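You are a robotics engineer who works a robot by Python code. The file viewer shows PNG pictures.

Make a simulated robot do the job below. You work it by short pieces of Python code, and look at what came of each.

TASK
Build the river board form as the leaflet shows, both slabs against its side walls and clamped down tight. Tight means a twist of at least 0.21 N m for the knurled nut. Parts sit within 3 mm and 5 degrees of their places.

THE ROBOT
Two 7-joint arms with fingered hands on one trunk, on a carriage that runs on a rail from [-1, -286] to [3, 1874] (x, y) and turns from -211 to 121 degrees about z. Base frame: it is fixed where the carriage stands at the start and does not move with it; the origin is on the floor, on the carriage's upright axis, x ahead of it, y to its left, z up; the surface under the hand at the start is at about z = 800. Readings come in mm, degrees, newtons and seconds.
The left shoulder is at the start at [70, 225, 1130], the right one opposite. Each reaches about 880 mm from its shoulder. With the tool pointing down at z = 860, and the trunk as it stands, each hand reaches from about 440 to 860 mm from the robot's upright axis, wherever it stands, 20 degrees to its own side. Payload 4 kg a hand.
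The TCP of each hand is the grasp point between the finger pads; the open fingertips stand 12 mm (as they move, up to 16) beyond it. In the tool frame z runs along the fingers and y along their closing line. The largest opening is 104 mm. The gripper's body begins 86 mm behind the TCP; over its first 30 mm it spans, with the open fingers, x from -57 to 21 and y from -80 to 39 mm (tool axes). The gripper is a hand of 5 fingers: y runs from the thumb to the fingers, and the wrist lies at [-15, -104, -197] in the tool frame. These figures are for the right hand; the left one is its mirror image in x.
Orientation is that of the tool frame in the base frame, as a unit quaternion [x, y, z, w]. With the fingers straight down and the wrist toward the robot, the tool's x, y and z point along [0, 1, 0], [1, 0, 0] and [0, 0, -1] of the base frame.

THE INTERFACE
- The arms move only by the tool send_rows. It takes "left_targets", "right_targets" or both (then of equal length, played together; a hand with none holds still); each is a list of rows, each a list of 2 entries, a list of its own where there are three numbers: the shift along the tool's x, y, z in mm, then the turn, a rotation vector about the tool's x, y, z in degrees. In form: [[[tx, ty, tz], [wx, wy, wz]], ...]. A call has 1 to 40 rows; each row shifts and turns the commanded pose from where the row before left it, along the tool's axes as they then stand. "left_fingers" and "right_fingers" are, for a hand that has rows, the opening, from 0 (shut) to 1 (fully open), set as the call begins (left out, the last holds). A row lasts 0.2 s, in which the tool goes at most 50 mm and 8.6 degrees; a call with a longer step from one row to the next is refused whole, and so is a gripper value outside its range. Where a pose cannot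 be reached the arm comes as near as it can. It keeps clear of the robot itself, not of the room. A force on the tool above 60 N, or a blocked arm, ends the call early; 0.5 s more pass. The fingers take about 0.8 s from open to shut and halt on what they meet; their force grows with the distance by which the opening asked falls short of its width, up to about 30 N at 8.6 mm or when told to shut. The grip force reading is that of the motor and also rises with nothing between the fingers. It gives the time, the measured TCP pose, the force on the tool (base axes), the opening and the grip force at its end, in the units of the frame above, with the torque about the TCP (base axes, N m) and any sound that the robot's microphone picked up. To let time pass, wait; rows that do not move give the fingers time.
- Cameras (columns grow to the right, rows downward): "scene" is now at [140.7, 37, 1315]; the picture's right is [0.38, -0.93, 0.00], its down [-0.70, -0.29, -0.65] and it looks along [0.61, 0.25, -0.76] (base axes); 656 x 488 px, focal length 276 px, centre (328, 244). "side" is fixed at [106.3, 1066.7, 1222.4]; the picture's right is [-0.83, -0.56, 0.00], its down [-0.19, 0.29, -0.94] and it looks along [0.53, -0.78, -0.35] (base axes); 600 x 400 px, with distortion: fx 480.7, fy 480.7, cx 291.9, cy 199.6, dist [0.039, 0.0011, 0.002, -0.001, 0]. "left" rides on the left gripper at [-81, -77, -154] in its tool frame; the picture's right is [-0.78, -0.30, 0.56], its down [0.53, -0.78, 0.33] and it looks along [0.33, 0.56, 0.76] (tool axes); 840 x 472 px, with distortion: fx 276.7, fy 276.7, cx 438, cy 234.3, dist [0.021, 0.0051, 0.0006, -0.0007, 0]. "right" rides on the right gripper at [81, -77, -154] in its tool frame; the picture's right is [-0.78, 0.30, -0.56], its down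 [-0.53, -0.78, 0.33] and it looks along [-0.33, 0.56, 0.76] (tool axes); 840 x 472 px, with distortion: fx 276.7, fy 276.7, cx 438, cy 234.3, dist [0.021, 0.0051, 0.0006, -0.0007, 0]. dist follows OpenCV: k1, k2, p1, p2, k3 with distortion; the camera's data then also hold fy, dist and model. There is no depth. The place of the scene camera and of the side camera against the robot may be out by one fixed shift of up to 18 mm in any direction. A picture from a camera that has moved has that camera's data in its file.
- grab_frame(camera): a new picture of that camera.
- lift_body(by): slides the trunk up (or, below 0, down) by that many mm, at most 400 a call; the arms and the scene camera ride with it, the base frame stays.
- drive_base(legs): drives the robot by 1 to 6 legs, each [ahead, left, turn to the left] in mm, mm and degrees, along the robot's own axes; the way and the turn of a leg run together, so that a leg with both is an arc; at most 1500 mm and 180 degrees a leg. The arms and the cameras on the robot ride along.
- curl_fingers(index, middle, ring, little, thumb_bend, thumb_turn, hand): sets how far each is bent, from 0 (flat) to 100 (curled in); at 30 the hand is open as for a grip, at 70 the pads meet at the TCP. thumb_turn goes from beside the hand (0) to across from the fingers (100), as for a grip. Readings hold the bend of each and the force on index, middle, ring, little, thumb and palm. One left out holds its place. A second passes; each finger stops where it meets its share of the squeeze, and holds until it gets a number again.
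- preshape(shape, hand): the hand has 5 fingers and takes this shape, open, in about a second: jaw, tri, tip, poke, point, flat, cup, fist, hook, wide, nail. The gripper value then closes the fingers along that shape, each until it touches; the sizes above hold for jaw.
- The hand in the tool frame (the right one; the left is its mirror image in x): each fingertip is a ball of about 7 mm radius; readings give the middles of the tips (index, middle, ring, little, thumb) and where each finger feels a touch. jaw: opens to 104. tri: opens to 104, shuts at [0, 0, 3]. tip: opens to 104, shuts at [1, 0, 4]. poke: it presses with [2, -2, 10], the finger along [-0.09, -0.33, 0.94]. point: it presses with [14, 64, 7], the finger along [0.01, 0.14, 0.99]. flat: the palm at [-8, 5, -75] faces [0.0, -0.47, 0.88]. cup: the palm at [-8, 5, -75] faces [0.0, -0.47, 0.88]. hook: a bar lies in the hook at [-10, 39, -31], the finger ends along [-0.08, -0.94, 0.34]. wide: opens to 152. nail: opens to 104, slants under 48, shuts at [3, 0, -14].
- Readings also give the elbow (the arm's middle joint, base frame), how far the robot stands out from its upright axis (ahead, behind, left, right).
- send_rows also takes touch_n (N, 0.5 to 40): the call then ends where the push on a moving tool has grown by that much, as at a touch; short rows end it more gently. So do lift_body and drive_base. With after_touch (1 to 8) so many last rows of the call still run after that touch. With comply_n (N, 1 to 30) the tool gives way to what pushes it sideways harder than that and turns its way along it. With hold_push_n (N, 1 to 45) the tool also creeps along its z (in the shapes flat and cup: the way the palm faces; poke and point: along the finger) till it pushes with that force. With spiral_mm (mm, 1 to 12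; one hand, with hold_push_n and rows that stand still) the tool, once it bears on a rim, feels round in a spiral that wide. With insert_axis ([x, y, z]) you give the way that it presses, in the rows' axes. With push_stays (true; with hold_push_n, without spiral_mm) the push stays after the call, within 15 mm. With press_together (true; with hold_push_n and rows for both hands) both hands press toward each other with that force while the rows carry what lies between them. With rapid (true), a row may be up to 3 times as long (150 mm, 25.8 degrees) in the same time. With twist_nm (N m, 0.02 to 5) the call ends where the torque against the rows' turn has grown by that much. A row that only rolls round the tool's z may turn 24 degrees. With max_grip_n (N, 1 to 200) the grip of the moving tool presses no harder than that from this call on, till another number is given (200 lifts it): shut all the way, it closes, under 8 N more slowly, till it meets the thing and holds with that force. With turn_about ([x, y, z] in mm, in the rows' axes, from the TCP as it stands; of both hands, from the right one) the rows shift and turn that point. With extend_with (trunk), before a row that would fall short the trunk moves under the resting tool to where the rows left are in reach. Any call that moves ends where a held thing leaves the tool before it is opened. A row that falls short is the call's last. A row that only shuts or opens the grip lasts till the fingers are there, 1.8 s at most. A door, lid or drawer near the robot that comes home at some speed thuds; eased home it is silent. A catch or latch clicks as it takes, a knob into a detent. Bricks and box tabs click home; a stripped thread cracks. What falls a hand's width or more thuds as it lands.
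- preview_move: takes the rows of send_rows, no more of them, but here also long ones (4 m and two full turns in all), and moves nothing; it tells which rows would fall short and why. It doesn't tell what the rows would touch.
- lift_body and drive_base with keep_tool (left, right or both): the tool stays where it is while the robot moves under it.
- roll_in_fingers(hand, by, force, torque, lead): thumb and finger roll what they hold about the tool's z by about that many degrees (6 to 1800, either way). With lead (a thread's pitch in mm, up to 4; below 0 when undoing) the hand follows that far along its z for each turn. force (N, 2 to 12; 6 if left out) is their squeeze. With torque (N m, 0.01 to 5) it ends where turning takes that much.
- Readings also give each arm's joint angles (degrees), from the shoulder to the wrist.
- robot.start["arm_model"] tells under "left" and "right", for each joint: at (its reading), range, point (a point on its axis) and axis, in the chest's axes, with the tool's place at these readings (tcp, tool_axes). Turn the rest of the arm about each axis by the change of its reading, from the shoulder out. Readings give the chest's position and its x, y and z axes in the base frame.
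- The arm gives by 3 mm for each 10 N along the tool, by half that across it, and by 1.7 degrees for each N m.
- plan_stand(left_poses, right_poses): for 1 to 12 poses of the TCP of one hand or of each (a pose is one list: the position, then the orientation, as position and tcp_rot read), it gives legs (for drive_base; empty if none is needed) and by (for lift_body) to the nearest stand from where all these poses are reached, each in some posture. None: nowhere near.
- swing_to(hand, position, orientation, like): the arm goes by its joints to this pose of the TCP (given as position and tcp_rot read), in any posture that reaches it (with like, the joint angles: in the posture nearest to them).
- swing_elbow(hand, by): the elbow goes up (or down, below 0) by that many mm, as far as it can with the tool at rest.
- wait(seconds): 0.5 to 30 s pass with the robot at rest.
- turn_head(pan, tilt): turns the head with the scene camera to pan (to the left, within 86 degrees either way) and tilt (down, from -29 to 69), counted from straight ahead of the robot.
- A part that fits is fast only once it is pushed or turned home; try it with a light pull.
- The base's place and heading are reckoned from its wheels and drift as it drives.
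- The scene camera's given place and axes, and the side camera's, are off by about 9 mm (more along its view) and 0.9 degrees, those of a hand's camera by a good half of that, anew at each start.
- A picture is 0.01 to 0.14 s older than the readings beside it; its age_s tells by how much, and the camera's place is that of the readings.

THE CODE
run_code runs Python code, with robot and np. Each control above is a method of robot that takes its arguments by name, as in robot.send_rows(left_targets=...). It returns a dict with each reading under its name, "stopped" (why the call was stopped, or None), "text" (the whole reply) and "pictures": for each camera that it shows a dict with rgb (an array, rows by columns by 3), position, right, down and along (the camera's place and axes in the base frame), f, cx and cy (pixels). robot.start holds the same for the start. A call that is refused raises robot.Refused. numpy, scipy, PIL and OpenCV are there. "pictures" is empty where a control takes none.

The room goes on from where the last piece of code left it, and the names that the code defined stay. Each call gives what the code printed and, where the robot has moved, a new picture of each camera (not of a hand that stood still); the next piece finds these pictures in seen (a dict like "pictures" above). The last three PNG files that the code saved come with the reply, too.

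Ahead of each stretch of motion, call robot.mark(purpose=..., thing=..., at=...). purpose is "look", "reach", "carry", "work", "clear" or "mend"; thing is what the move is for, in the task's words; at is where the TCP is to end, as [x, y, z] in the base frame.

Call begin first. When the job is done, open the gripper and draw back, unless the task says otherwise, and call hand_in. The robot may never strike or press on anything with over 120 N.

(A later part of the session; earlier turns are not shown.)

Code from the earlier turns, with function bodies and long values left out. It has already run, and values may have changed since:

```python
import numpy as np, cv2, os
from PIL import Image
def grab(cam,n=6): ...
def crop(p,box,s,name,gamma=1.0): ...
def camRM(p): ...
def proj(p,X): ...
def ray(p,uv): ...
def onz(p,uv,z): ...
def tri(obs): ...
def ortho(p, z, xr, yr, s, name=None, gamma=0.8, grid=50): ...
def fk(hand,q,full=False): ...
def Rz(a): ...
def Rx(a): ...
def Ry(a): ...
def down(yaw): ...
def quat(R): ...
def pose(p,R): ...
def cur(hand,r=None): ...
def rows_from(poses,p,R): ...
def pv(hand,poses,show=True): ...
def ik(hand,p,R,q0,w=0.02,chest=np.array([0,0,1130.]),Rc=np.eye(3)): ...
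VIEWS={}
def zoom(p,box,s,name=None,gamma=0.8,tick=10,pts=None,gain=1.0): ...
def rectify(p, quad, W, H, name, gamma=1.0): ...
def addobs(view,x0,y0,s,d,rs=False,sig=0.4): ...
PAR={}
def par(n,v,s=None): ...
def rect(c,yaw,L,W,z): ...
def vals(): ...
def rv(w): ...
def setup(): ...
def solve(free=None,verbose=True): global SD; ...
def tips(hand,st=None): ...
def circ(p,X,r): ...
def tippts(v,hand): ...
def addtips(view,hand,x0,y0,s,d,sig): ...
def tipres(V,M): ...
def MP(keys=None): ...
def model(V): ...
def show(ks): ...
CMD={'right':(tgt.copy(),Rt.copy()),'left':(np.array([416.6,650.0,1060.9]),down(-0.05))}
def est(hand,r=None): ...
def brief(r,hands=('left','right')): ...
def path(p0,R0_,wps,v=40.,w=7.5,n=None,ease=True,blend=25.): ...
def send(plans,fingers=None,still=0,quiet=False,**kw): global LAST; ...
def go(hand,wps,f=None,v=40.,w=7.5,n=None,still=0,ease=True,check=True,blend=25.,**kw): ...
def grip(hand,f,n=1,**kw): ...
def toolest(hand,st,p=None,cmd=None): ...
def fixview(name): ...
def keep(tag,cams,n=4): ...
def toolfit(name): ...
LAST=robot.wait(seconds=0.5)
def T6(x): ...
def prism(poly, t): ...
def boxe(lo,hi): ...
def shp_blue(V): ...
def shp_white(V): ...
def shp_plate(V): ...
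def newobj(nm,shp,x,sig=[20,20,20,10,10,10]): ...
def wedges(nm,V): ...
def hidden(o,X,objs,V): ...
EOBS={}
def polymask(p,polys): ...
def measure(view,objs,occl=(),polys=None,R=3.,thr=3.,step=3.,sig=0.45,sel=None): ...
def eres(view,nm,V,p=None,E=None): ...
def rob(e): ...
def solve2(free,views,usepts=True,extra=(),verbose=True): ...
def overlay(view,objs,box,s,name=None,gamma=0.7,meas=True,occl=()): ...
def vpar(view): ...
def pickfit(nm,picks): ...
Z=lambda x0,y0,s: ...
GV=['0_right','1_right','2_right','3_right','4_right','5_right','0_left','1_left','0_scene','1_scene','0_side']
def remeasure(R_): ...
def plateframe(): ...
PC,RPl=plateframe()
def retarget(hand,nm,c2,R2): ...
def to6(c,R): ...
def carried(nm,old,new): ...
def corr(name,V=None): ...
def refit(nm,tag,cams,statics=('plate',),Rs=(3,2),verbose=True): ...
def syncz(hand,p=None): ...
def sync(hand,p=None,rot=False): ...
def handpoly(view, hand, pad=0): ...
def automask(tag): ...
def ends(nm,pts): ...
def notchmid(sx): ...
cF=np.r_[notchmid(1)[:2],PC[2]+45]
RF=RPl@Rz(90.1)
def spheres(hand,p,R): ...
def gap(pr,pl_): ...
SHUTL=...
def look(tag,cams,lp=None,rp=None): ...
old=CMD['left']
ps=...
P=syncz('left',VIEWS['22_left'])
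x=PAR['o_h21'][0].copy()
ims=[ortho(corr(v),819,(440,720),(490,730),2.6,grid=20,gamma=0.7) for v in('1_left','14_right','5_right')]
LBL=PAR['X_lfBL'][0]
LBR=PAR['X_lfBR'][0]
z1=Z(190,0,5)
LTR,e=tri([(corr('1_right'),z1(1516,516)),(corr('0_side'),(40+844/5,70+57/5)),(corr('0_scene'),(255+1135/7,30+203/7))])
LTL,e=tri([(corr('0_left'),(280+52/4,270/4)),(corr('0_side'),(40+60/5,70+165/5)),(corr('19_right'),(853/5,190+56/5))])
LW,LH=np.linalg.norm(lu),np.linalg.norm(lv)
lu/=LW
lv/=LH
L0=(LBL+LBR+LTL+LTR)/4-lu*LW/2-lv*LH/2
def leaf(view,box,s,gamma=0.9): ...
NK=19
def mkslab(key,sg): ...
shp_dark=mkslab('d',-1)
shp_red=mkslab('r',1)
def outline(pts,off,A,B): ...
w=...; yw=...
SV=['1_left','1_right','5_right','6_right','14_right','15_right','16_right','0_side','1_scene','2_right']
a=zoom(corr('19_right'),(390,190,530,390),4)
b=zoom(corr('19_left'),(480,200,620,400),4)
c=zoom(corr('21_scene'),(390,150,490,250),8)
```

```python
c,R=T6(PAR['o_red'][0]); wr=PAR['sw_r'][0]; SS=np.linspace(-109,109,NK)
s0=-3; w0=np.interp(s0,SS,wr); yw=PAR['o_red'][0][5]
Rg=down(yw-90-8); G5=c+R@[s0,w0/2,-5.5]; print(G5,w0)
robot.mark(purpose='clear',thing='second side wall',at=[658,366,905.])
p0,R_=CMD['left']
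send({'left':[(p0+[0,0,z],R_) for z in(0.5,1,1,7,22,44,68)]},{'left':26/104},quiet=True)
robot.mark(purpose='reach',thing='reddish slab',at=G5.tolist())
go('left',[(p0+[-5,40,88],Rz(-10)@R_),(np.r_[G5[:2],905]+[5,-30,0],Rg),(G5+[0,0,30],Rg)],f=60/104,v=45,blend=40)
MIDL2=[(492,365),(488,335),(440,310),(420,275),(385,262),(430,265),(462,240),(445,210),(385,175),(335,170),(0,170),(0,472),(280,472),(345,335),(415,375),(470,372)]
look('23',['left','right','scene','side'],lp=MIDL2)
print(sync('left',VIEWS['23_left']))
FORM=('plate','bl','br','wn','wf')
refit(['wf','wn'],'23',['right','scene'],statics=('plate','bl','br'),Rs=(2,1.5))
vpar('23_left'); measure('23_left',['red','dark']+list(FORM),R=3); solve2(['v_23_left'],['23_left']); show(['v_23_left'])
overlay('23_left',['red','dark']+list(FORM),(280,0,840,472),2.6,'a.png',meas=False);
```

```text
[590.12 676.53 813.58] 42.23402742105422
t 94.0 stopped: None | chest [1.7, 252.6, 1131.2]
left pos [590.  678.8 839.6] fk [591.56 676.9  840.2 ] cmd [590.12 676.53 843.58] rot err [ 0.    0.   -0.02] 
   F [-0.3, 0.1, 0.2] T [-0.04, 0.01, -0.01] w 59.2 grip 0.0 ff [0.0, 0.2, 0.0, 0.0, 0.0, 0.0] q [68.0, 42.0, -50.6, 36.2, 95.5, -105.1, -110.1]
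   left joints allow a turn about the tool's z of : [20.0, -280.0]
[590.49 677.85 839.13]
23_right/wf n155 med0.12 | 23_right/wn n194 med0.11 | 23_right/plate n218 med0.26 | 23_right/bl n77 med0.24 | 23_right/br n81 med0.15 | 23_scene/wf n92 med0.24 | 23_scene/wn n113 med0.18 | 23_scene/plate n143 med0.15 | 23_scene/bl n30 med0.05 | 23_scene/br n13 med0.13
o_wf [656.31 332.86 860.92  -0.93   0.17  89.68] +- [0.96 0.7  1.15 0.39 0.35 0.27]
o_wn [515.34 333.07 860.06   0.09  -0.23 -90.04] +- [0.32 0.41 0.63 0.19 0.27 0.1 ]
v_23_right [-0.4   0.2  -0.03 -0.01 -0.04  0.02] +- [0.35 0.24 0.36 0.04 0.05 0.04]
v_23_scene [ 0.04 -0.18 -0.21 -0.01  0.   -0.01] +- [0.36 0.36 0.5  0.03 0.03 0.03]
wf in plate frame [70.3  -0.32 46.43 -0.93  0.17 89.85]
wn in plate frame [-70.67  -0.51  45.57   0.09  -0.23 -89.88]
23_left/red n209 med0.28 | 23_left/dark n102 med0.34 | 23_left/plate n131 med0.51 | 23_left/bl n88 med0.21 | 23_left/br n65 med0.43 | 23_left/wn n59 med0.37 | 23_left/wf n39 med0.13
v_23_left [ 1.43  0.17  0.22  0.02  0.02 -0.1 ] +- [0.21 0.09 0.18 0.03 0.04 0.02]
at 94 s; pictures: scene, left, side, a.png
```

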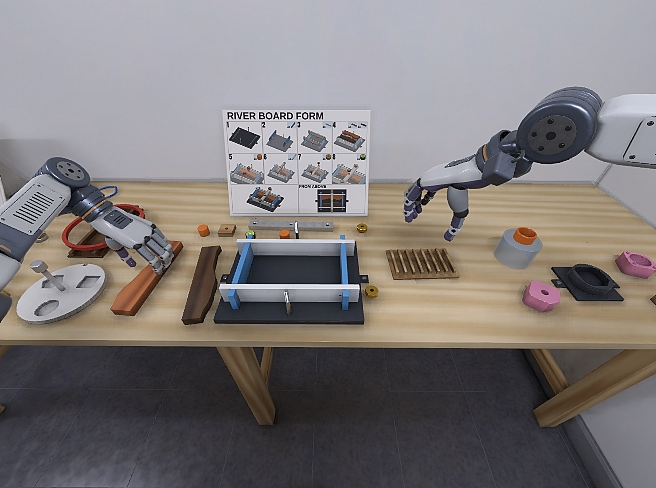

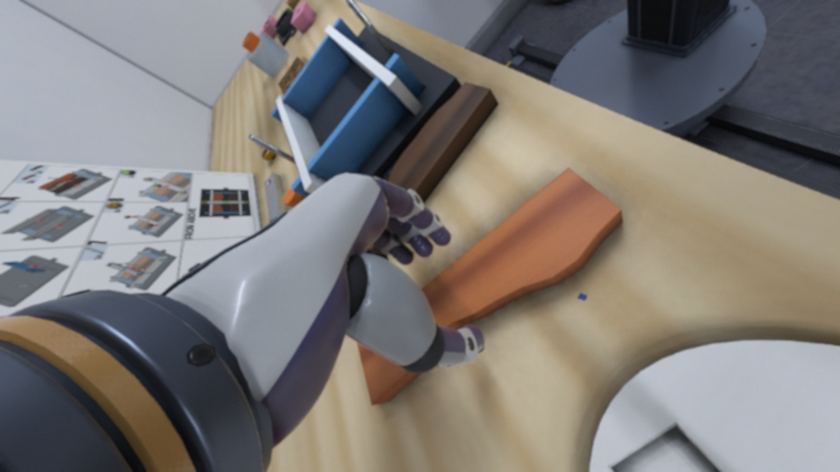

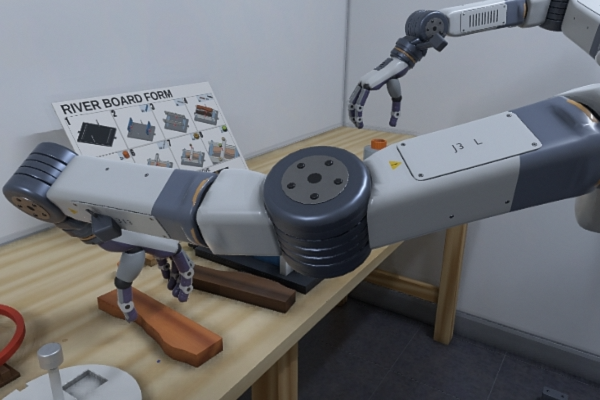

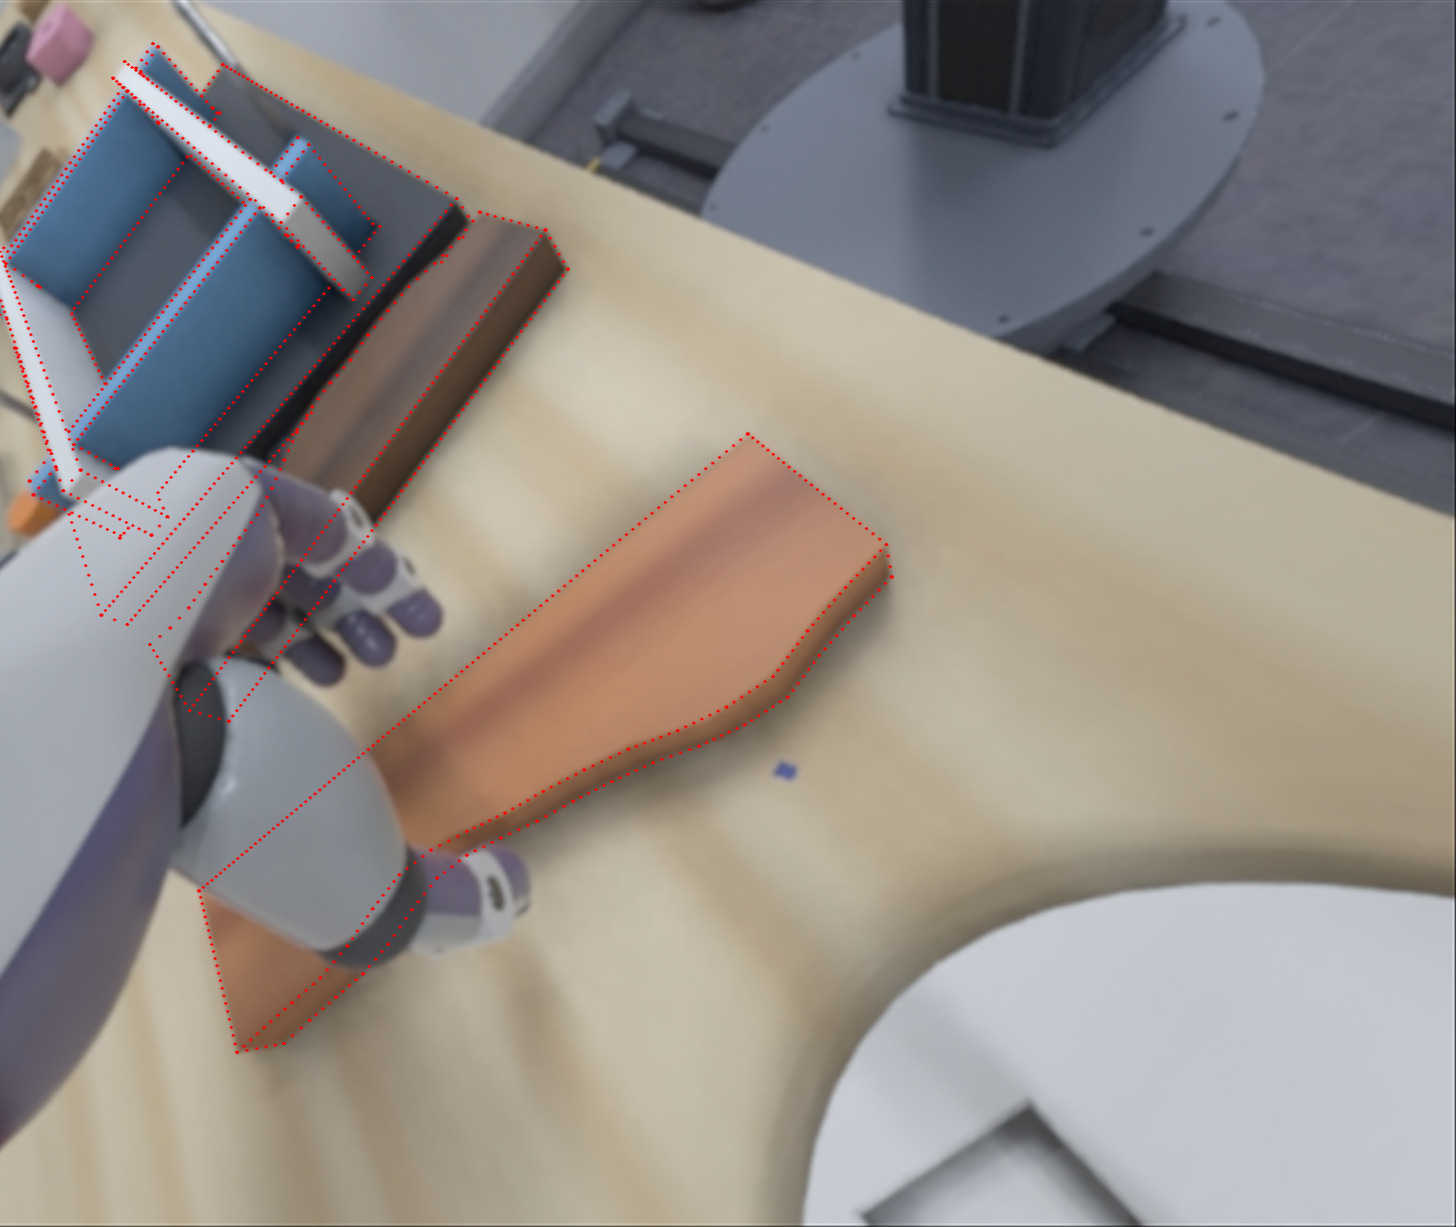

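```python
newobj('wf',shp_white,to6(cF,RPl@Rz(90.05)),[1,1,.7,.7,.2,.3])
LV=['0_left','1_left','19_left','20_left','21_left','22_left','23_left']
def tipres_l(V,M): return tipres(V,M)[8:16]
solve2(['m_left']+['v_'+v for v in LV],LV,usepts=False,extra=[tipres_l],verbose=False); show(['m_left']+['v_'+v for v in LV])
P,R=toolfit('23_left'); print(P); CMD['left']=(P,CMD['left'][1])
go('left',[(G5,Rg)],v=9,touch_n=4)
if LAST['stopped'] is None:
    send({'left':[CMD['left']]},{'left':0.0},still=6)
look('24',['left','scene','side'],lp=MIDL2)
newobj('r24',shp_red,PAR['o_red'][0],[3,3,.5,.5,.3,5])
refit('r24','24',['left','scene'],statics=FORM+('dark',),Rs=(4,3,2))
overlay('24_left',['r24'],(300,100,700,440),2.6,'a.png',meas=False);
```

```text
m_left [-6.05  1.81  1.7  -0.2  -0.19  0.24] +- [0.24 0.24 0.24 0.03 0.03 0.03]
v_0_left [ 0.48 -0.2  -0.11 -0.03 -0.07  0.04] +- [0.36 0.39 0.35 0.04 0.04 0.03]
v_1_left [ 0.27 -0.48 -0.15 -0.03 -0.    0.  ] +- [0.36 0.4  0.39 0.04 0.05 0.04]
v_19_left [ 0.33  0.44 -0.37  0.04 -0.04 -0.03] +- [0.28 0.34 0.27 0.04 0.04 0.03]
v_20_left [-0.41  0.07  0.27  0.05  0.06  0.02] +- [0.25 0.26 0.23 0.04 0.04 0.03]
v_21_left [-0.26 -0.15 -0.13 -0.    0.06 -0.04] +- [0.25 0.27 0.24 0.04 0.04 0.03]
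v_22_left [-0.56 -0.76  0.07  0.03  0.04  0.12] +- [0.25 0.28 0.24 0.04 0.04 0.03]
v_23_left [ 1.21  0.16  0.32 -0.04  0.04 -0.11] +- [0.29 0.25 0.28 0.04 0.05 0.03]
[591.41 677.82 839.45]
t 95.6 stopped: None | chest [1.8, 252.4, 1131.2]
left pos [589.3 675.7 813.3] fk [589.76 674.05 814.33] cmd [590.12 676.53 813.58] rot err [ 0.13  0.1  -0.02] 
   F [-0.7, -0.2, -0.7] T [0.02, -0.01, 0.01] w 59.2 grip 0.0 ff [0.0, 0.0, 0.0, 0.0, 0.0, 0.0] q [65.8, 41.1, -50.4, 35.0, 95.0, -103.1, -111.9]
   left joints allow a turn about the tool's z of : [20.0, -280.0]
t 98.0 stopped: None | chest [1.7, 252.5, 1131.2]
left pos [589.4 676.  813.7] fk [590.07 674.88 814.9 ] cmd [590.12 676.53 813.58] rot err [ 0.13  0.1  -0.02] 
   F [0.1, 0.2, 1.1] T [-0.05, -0.01, -0.06] w 28.5 grip 29.8 ff [17.1, 8.6, 3.9, 0.0, 29.5, 0.0] q [65.9, 41.1, -50.4, 34.9, 94.9, -103.1, -112.0]
   left_mean force : [0.22, 0.03, 0.16]
   left_touch : [[-6.2, 20.3, 3.6], [10.0, 16.8, 4.8], [27.2, 15.0, -0.2], None, [-0.6, -23.3, 2.6]]
   right_mean force : [0.04, -0.04, -0.01]
   left joints allow a turn about the tool's z of : [20.0, -280.0]
24_left/r24 n223 med0.20 | 24_left/plate n140 med0.37 | 24_left/bl n104 med0.32 | 24_left/br n13 med0.22 | 24_left/wn n61 med0.44 | 24_left/wf n56 med0.19 | 24_left/dark n117 med0.25 | 24_scene/r24 n47 med0.08 | 24_scene/plate n142 med0.15 | 24_scene/bl n28 med0.03 | 24_scene/br n12 med0.13 | 24_scene/wn n110 med0.17 | 24_scene/wf n93 med0.25 | 24_scene/dark n57 med0.08
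o_r24 [590.55 655.58 818.99   0.54   0.02  -4.1 ] +- [0.2  0.21 0.2  0.24 0.13 0.08]
v_24_left [ 0.35  0.11 -0.25  0.07  0.04 -0.01] +- [0.27 0.21 0.24 0.04 0.04 0.03]
v_24_scene [ 0.25 -0.11 -0.47 -0.01  0.02 -0.01] +- [0.34 0.35 0.43 0.03 0.03 0.03]
r24 in plate frame [  3.6  322.21   4.5    0.54   0.02  -3.93]
at 98 s; pictures: scene, left, side, a.png
```

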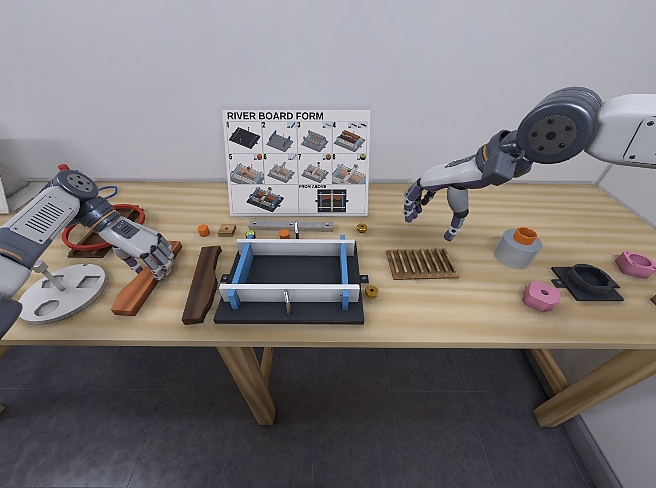

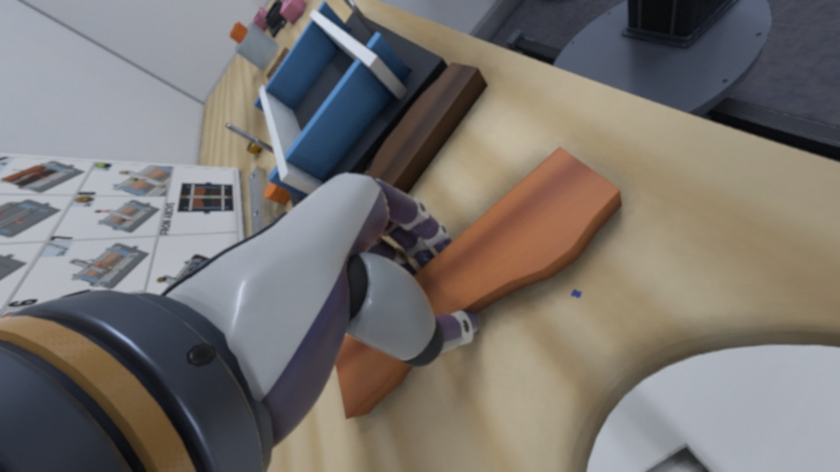

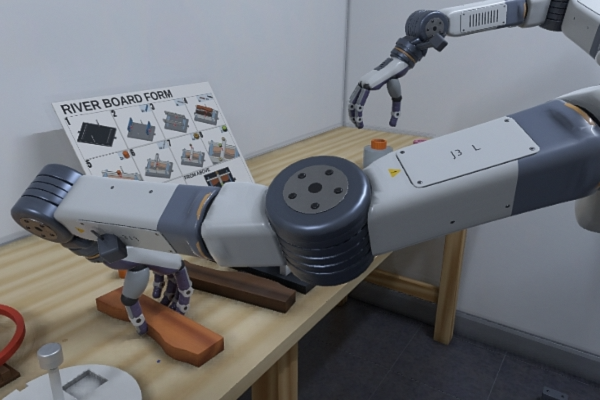

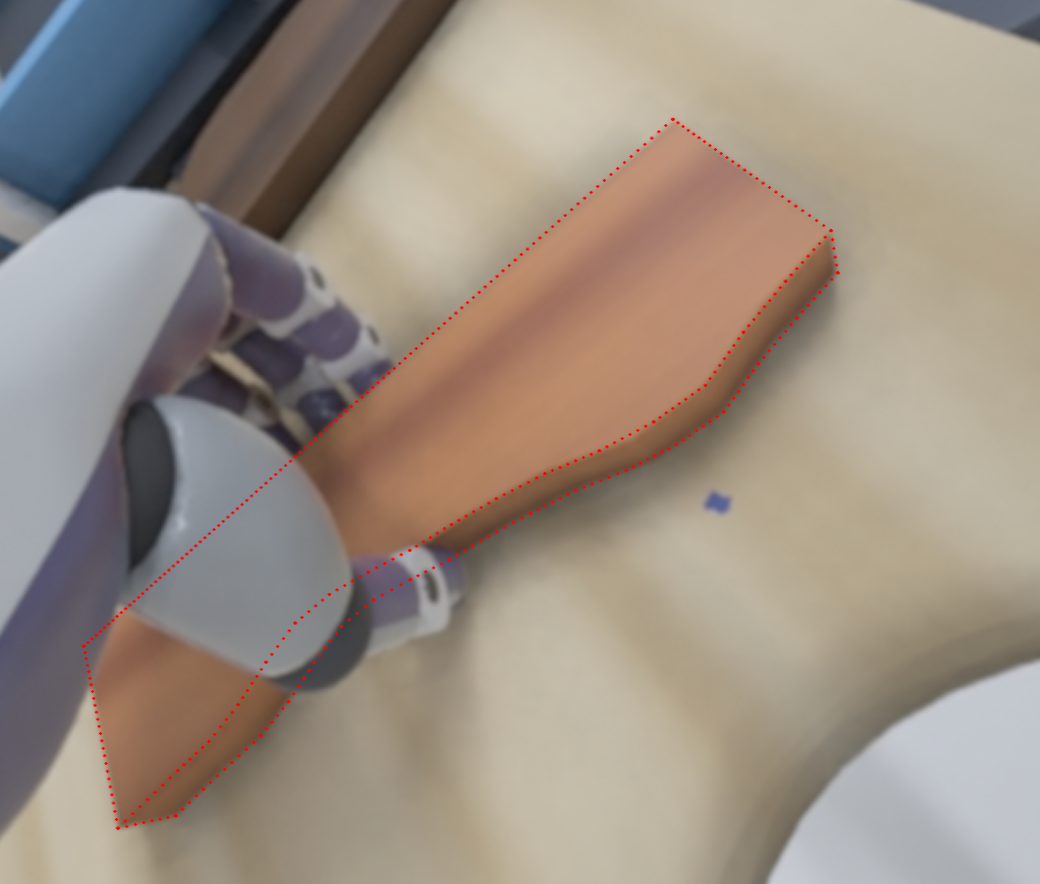

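```python
RS=RPl@Rz(90); cS=PC+RPl@[26,0.1,20]
old=CMD['left']; T=retarget('left','r24',cS+[0,0,50],RS)
robot.mark(purpose='carry',thing='reddish slab',at=(T[0]-[0,0,50]).tolist())
p0,R_=CMD['left']
ps=[(p0+[0,0,z],R_) for z in(3,11,26)]
ps+=path(ps[-1][0],R_,[(p0+[0,-10,75],Rz(5)@R_),(np.array([590,540,915.]),Rz(48)@R_),(np.r_[T[0][:2],915]+[0,10,0],T[1]),T],v=38,w=7.5,blend=35)
print(pv('left',ps,False)['text'][:30],len(ps))
send({'left':ps})
newobj('r25',shp_red,carried('r24',old,CMD['left']))
look('25',['left','right','scene','side'],lp=MIDL2)
refit('r25','25',['left','right','scene'],statics=FORM,Rs=(4,3,2))
ends('r25',[[-109,0,-20],[-109,44.6,-20],[109,0,-20],[109,50.5,-20]])
overlay('25_left',['r25']+list(FORM),(300,40,800,472),2.6,'a.png',meas=False);
```

```text
every row is in reach
left fin 19
t 102.3 stopped: None | chest [2.2, 252.4, 1131.6]
left pos [590.9 330.8 879.2] fk [591.98 329.38 878.87] cmd [591.2  331.55 878.89] rot err [ 0.05  0.3  -0.16] 
   F [-0.3, -0.4, -1.6] T [0.01, 0.01, 0.02] w 27.9 grip 29.7 ff [16.6, 8.9, 4.6, 0.1, 29.8, 0.0] q [61.1, 30.2, -62.8, 104.1, 37.9, -83.8, 52.3]
   left_touch : [[-6.0, 20.3, 3.5], [10.0, 16.6, 4.4], [25.6, 15.2, -0.8], None, [-0.9, -23.8, 3.5]]
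   left joints allow a turn about the tool's z of : [200.0, -130.0]
25_left/r25 n218 med0.26 | 25_left/plate n223 med0.21 | 25_left/bl n28 med0.52 | 25_left/br n167 med0.28 | 25_left/wn n342 med0.26 | 25_left/wf n72 med0.23 | 25_right/r25 n60 med0.33 | 25_right/plate n181 med0.30 | 25_right/bl n11 med0.21 | 25_right/br n69 med0.14 | 25_right/wn n193 med0.10 | 25_right/wf n68 med0.19 | 25_scene/r25 n45 med0.12 | 25_scene/plate n134 med0.18 | 25_scene/bl n14 med0.08 | 25_scene/br n12 med0.15 | 25_scene/wn n109 med0.10 | 25_scene/wf n20 med0.13
o_r25 [609.98 331.67 883.01   0.09  -0.5   89.75] +- [0.1  0.12 0.2  0.26 0.14 0.08]
v_25_left [-1.04 -0.8  -0.85  0.06 -0.12  0.06] +- [0.1  0.14 0.08 0.03 0.03 0.02]
v_25_right [-0.64  0.28 -0.06  0.02  0.01  0.03] +- [0.28 0.27 0.33 0.04 0.04 0.03]
v_25_scene [ 0.17 -0.2  -0.33 -0.02  0.    0.  ] +- [0.37 0.36 0.48 0.03 0.03 0.03]
r25 in plate frame [23.98 -1.64 68.52  0.09 -0.5  89.91]
[  23.78 -110.47   47.57]
[ -20.82 -110.4    47.64]
[ 24.11 107.53  49.46]
[-26.39 107.6   49.54]
at 102 s; pictures: scene, left, side, a.png
```

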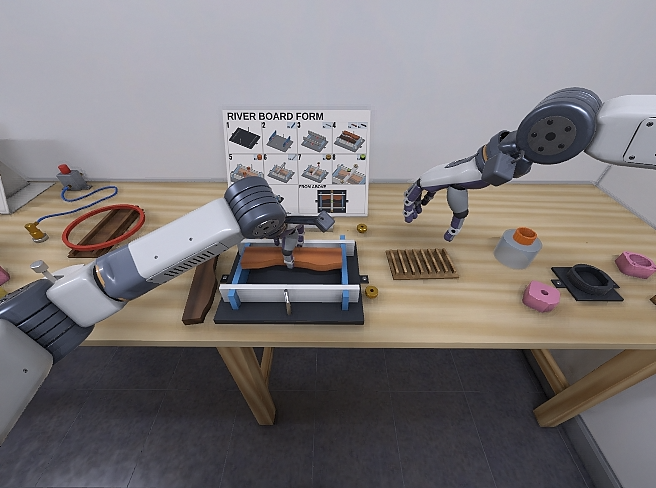

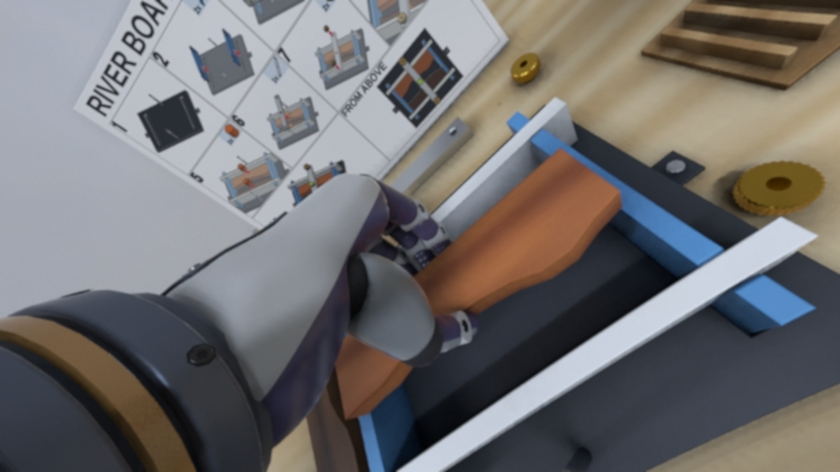

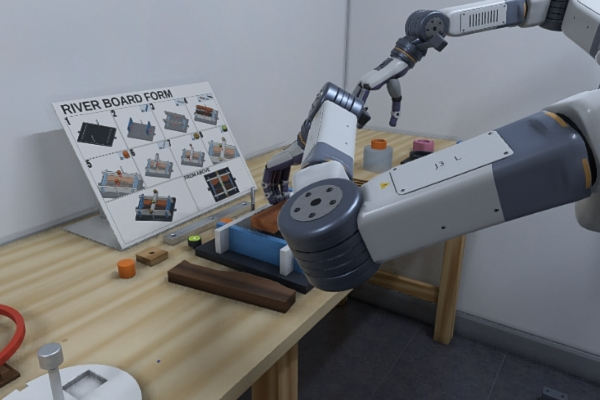

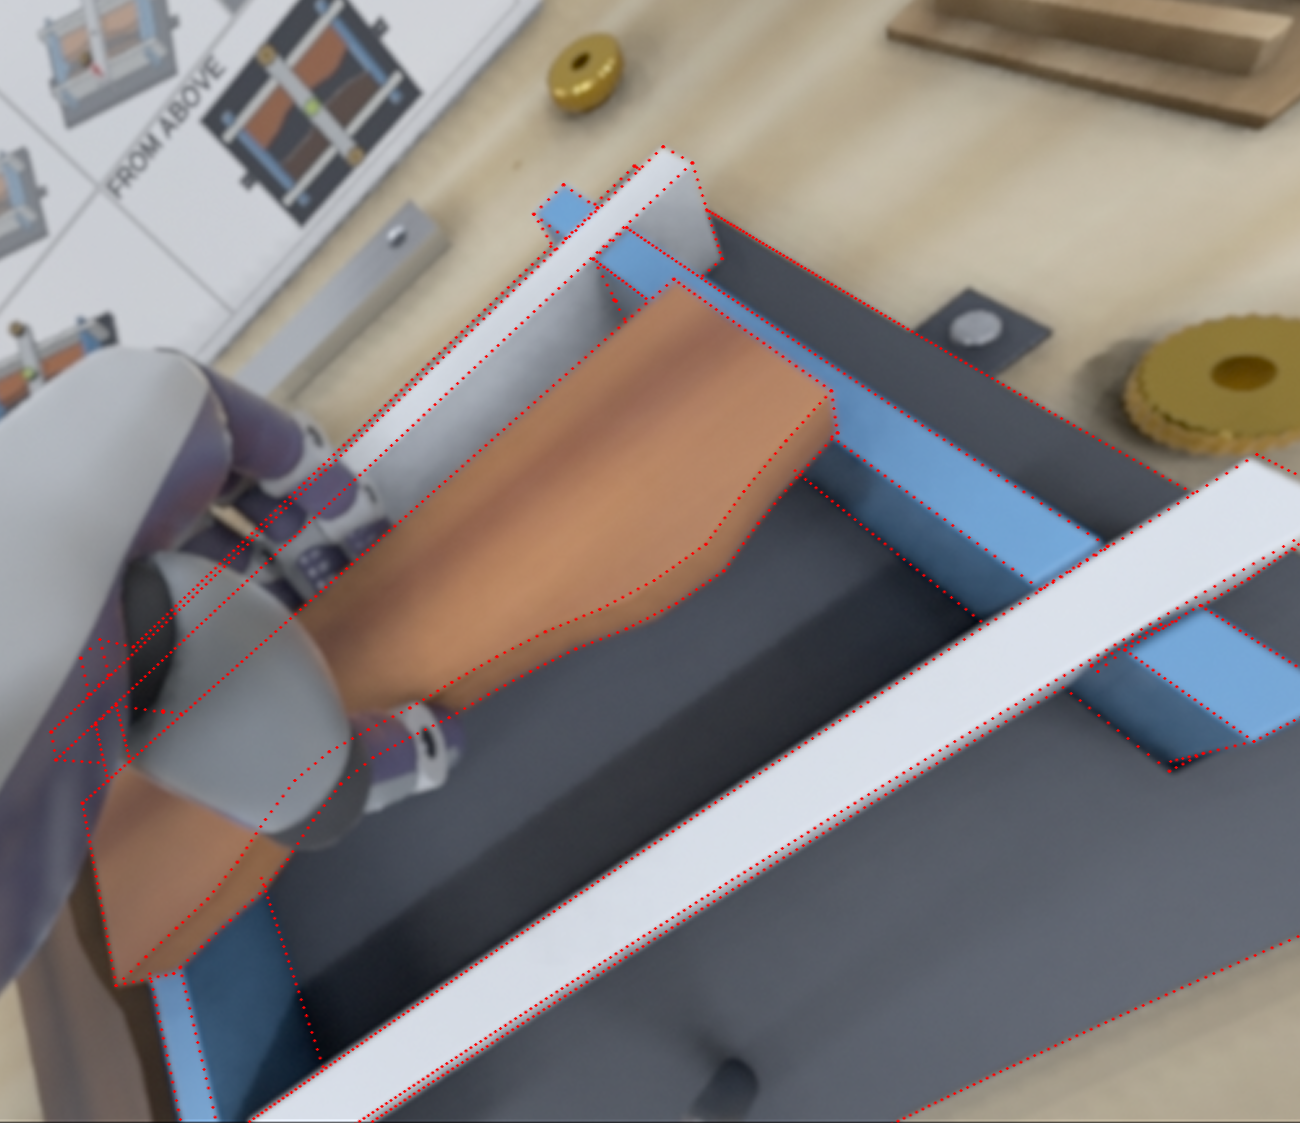

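```python
old=CMD['left']; cS=PC+RPl@[24.5,0.15,20]
ps=[retarget('left','r25',cS+[0,0,h],RS) for h in[48,46.5,44,39,34,29,24,19,14,9,5,2,-0.5,-3]]
send({'left':ps},touch_n=5)
look('26',['left','right','scene','side'],lp=MIDL2)
P=syncz('left',VIEWS['26_left']); print(P)
x=PAR['o_r25'][0].copy(); newobj('r26',shp_red,np.r_[cS[:2],x[2]+P[2]-old[0][2]+0.5,0,0,89.85])
refit('r26','26',['left','right','scene'],statics=FORM,Rs=(3,2))
ends('r26',[[-109,0,-20],[-109,44.6,-20],[109,0,-20],[109,50.5,-20]])
overlay('26_left',['r26']+list(FORM),(300,40,800,472),2.6,'a.png',meas=False);
zoom(corr('26_side'),(180,130,340,290),6,'b.png');
```

```text
t 105.5 stopped: None | chest [0.1, 252.6, 1128.0]
left pos [590.7 332.7 829.9] fk [590.5  331.15 829.78] cmd [591.74 333.28 827.35] rot err [-0.13  0.11 -0.  ] 
   F [-0.5, -0.4, 0.9] T [0.04, 0.08, 0.01] w 28.2 grip 30.0 ff [16.5, 8.9, 4.6, 0.0, 30.1, 0.1] q [57.2, 31.1, -65.4, 102.5, 34.1, -77.8, 53.8]
   left_touch : [[-5.6, 20.3, 3.8], [9.3, 17.0, 3.7], [25.9, 14.5, 0.2], None, [-1.8, -24.4, 3.1]]
   left joints allow a turn about the tool's z of : [200.0, -130.0]
[591.21 331.63 829.46]
26_left/r26 n170 med0.15 | 26_left/plate n197 med0.24 | 26_left/bl n21 med0.50 | 26_left/br n232 med0.32 | 26_left/wn n403 med0.12 | 26_left/wf n154 med0.37 | 26_right/r26 n28 med0.12 | 26_right/plate n176 med0.29 | 26_right/bl n1 med0.45 | 26_right/br n77 med0.13 | 26_right/wn n136 med0.10 | 26_right/wf n87 med0.23 | 26_scene/r26 n11 med0.17 | 26_scene/plate n124 med0.20 | 26_scene/bl n5 med0.06 | 26_scene/br n11 med0.11 | 26_scene/wn n102 med0.13 | 26_scene/wf n6 med0.32
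o_r26 [610.08 333.6  833.92   0.27  -0.02  89.93] +- [0.16 0.2  0.22 0.41 0.28 0.14]
v_26_left [-0.39 -0.64 -0.85  0.13 -0.03  0.08] +- [0.05 0.09 0.06 0.03 0.02 0.01]
v_26_right [-0.21  0.36 -0.25  0.02  0.    0.01] +- [0.28 0.3  0.35 0.05 0.05 0.04]
v_26_scene [ 0.04 -0.14 -0.04 -0.02  0.    0.01] +- [0.38 0.36 0.51 0.03 0.03 0.03]
r26 in plate frame [24.06  0.29 19.43  0.27 -0.02 90.1 ]
[  24.15 -108.71   -0.61]
[ -20.45 -108.78   -0.4 ]
[ 23.79 109.29  -0.54]
[-26.71 109.21  -0.29]
at 106 s; pictures: scene, left, side, a.png, b.png
```

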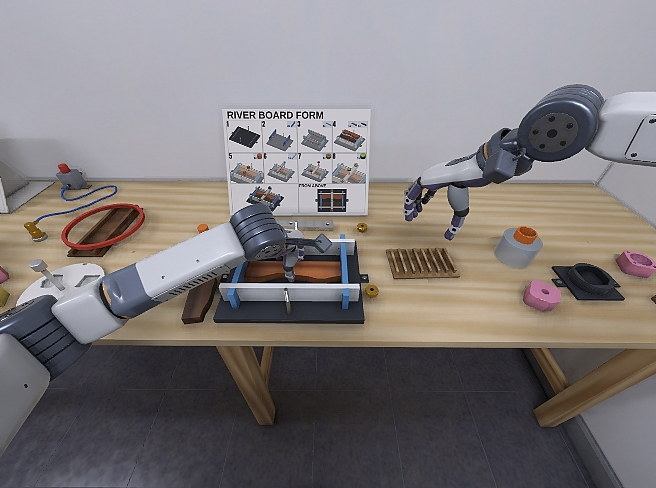

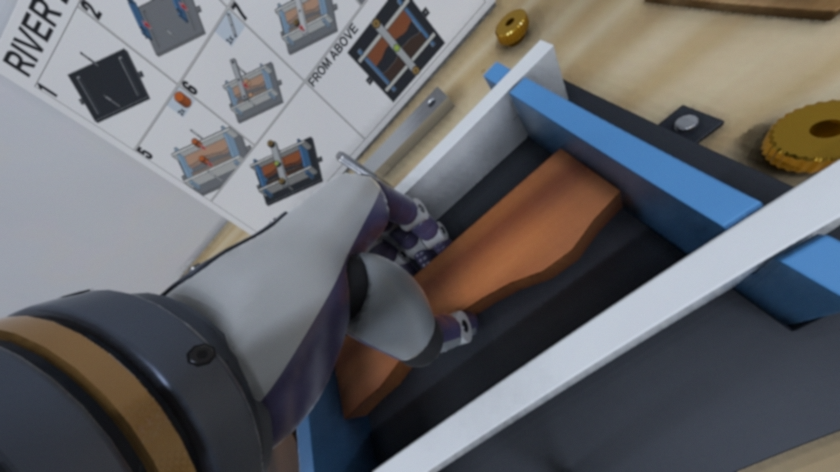

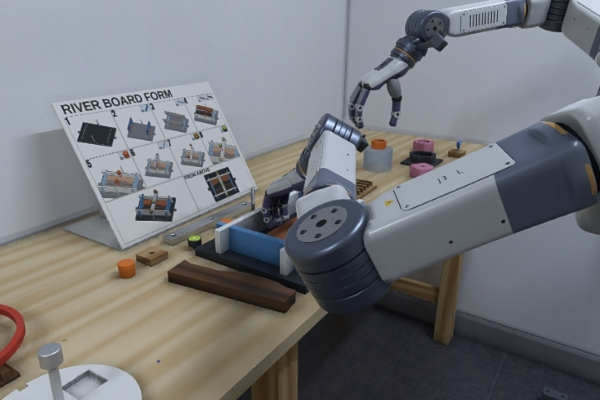

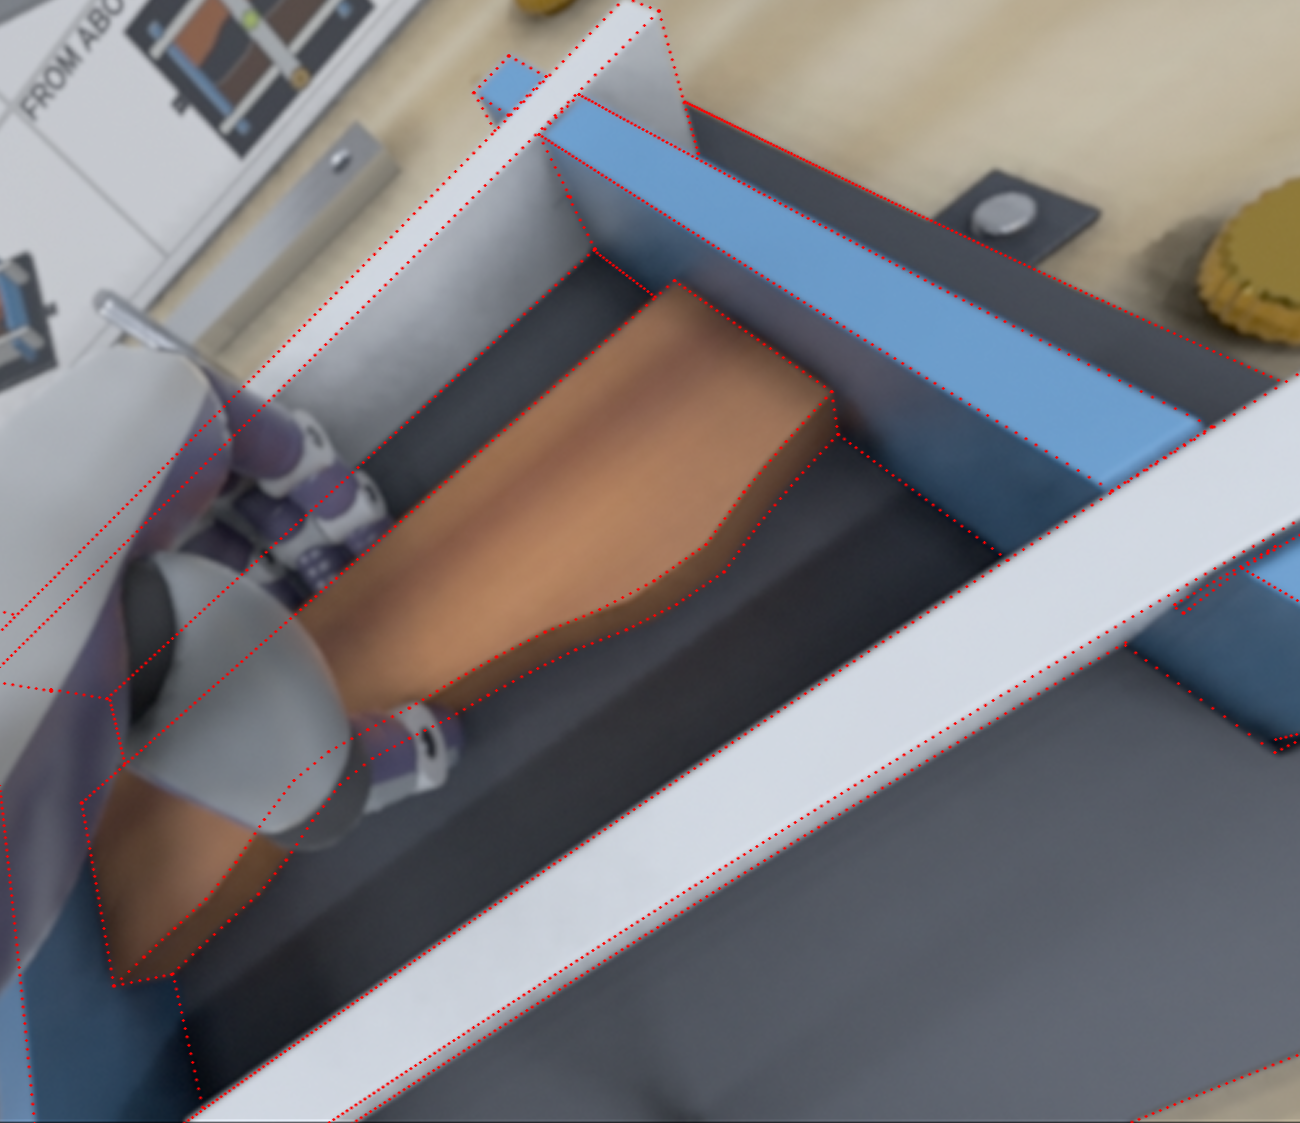

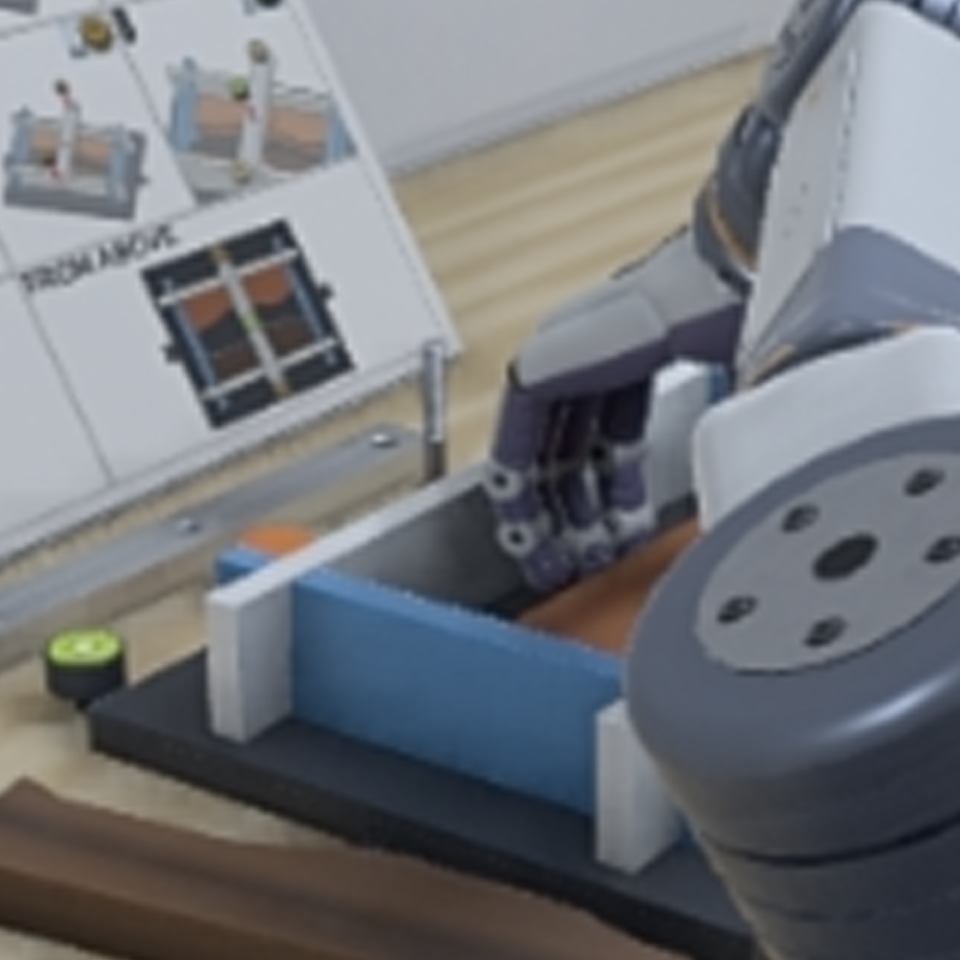

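```python
CMD['left']=(np.array([591.0,332.2,828.3]),CMD['left'][1])
p0,R_=CMD['left']; c,R=T6(PAR['o_r26'][0])
robot.mark(purpose='work',thing='reddish slab',at=[613,315,845.])
send({'left':[(p0+[0,0,z],R_) for z in(0.5,1,1,6,15,23)]},{'left':50/104},quiet=True)
RD=down(0); D0=np.array([c[0]-38,c[1]-18,849.0])
go('left',[(D0+[0,0,2],RD),(D0,RD)],f=4/104,n=4); print(LAST['left_fingertips'])
send({'left':[(D0-[0,0,d],RD) for d in(1.5,3,4.5,6,7.5)]},touch_n=3)
look('27',['left','right','scene','side'],lp=SHUTL); print(syncz('left',VIEWS['27_left']))
```

```text
t 109.0 stopped: None | chest [0.0, 253.9, 1128.9]
left pos [572.3 316.  848.5] fk [570.71 316.54 847.48] cmd [572.08 315.6  849.  ] rot err [0. 0. 0.] 
   F [-0.1, 0.0, -0.3] T [0.0, -0.01, -0.01] w 21.9 grip 0.1 ff [0.1, 0.0, 0.1, 0.0, 0.1, 0.1] q [58.7, 27.1, -66.3, 105.6, 30.6, -89.6, 65.2]
   left joints allow a turn about the tool's z of : [210.0, -120.0]
[[-6.2, 15.9, 3.7], [11.0, 15.8, 3.1], [27.1, 12.6, 0.9], [42.8, 19.2, -12.5], [0.3, -20.3, 2.8]]
t 110.5 stopped: stopped in row 4 (left hand): the force on the tool changed by as much as was asked; the commanded pose now lies on the row's line, as far along as the tool got | chest [-0.3, 253.8, 1128.9]
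left pos [571.9 316.7 846.3] fk [571.62 316.61 847.58] cmd [572.08 315.6  841.5 ] rot err [0. 0. 0.] 
   F [-0.4, -0.3, 1.2] T [0.0, 0.01, -0.03] w 4.0 grip 0.0 ff [1.0, 0.0, 0.1, 0.0, 0.1, 0.0] q [58.6, 27.1, -66.2, 105.5, 30.4, -89.4, 65.1]
   left_touch : [[-10.0, 7.9, 12.1], None, None, None, None]
   left joints allow a turn about the tool's z of : [210.0, -120.0]
   stopped in row 4 (left hand) : the force on the tool changed by as much as was asked; the commanded pose now lies on the row's line, as far along as the tool got
[572.2  315.86 846.96]
at 110 s; pictures: scene, left, side
```

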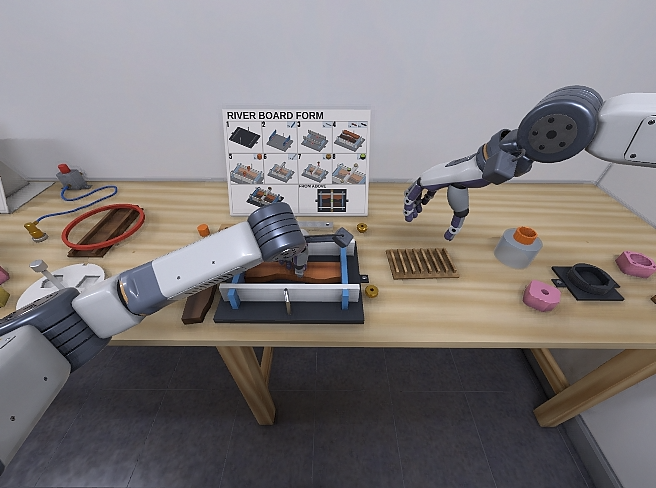

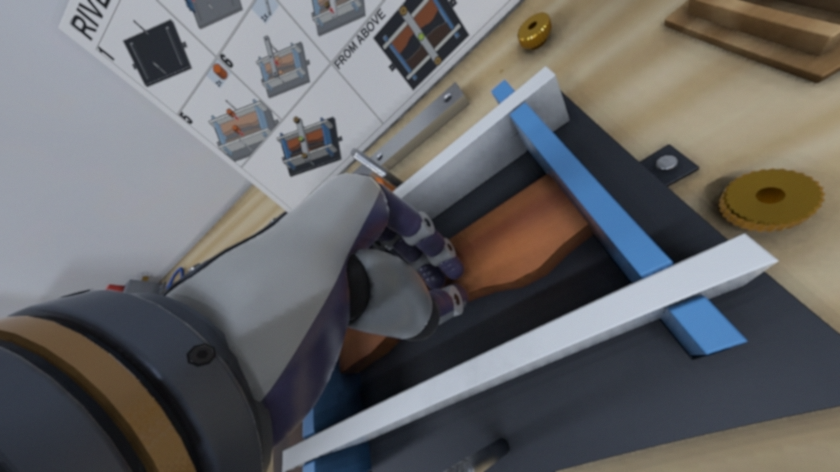

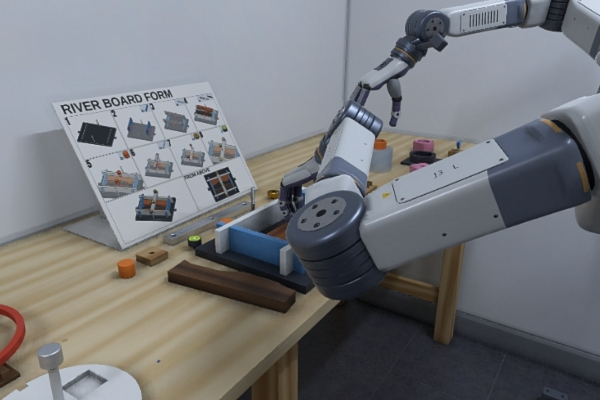

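```python
p0,R_=CMD['left']
ps=[(p0,R_)]*2+[(p0+RPl@[d,0,0],R_) for d in(3,8,14,20,26,32,37,41,44,46)]
send({'left':ps},hold_push_n=6); print(LAST['left_fingertips'])
look('28',['left','right','scene','side'],lp=SHUTL); print(sync('left',VIEWS['28_left']))
newobj('r28',shp_red,to6(PC+RPl@[64,0.2,19.7],RS),[8,2,.5,.3,.2,2])
refit('r28','28',['left','right','scene'],statics=FORM,Rs=(4,3,2))
overlay('28_left',['r28']+list(FORM),(300,40,800,472),2.6,'a.png',meas=False);
zoom(corr('28_right'),(200,0,460,260),4,'b.png');
```

```text
t 113.4 stopped: None | chest [-0.6, 252.4, 1129.5]
left pos [616.6 314.3 846.4] fk [616.11 314.48 847.47] cmd [618.08 315.47 846.96] rot err [-0.16 -0.32  0.  ] 
   F [-4.9, -0.5, 6.9] T [-0.04, -0.09, 0.01] w 5.5 grip 0.0 ff [5.6, 2.9, 0.0, 0.1, 1.2, 0.1] q [60.4, 24.2, -65.2, 95.7, 31.2, -84.5, 60.2]
   left_touch : [[-10.0, 11.7, 11.7], [11.8, 36.1, -13.0], None, None, [-3.6, -14.0, 11.3]]
   left joints allow a turn about the tool's z of : [140.0, -130.0]
[[-5.7, 9.3, 4.4], [10.8, 7.0, 2.7], [27.7, 8.3, 1.3], [43.8, 12.4, -12.0], [-0.6, -9.8, 3.7]]
[616.72 314.32 846.85]
28_left/r28 n110 med0.21 | 28_left/plate n280 med0.28 | 28_left/bl n29 med0.18 | 28_left/br n246 med0.53 | 28_left/wn n198 med0.11 | 28_left/wf n107 med0.18 | 28_right/r28 n24 med0.39 | 28_right/plate n173 med0.27 | 28_right/bl n38 med0.16 | 28_right/br n79 med0.20 | 28_right/wn n192 med0.11 | 28_right/wf n51 med0.33 | 28_scene/r28 n9 med0.40 | 28_scene/plate n125 med0.21 | 28_scene/bl n5 med0.08 | 28_scene/br n12 med0.14 | 28_scene/wn n107 med0.25 | 28_scene/wf n19 med0.25
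o_r28 [646.1  334.57 833.85   0.07   0.05  92.37] +- [0.19 0.22 0.29 0.26 0.16 0.11]
v_28_left [-1.14  0.84 -0.38 -0.11 -0.01  0.05] +- [0.11 0.09 0.08 0.03 0.04 0.02]
v_28_right [-0.16  0.54 -0.22 -0.01 -0.    0.02] +- [0.28 0.25 0.33 0.04 0.05 0.03]
v_28_scene [-0.24 -0.18 -0.03 -0.03  0.02  0.02] +- [0.38 0.36 0.51 0.03 0.03 0.03]
r28 in plate frame [60.09  1.36 19.36  0.07  0.05 92.54]
at 113 s; pictures: scene, left, side, a.png, b.png
```

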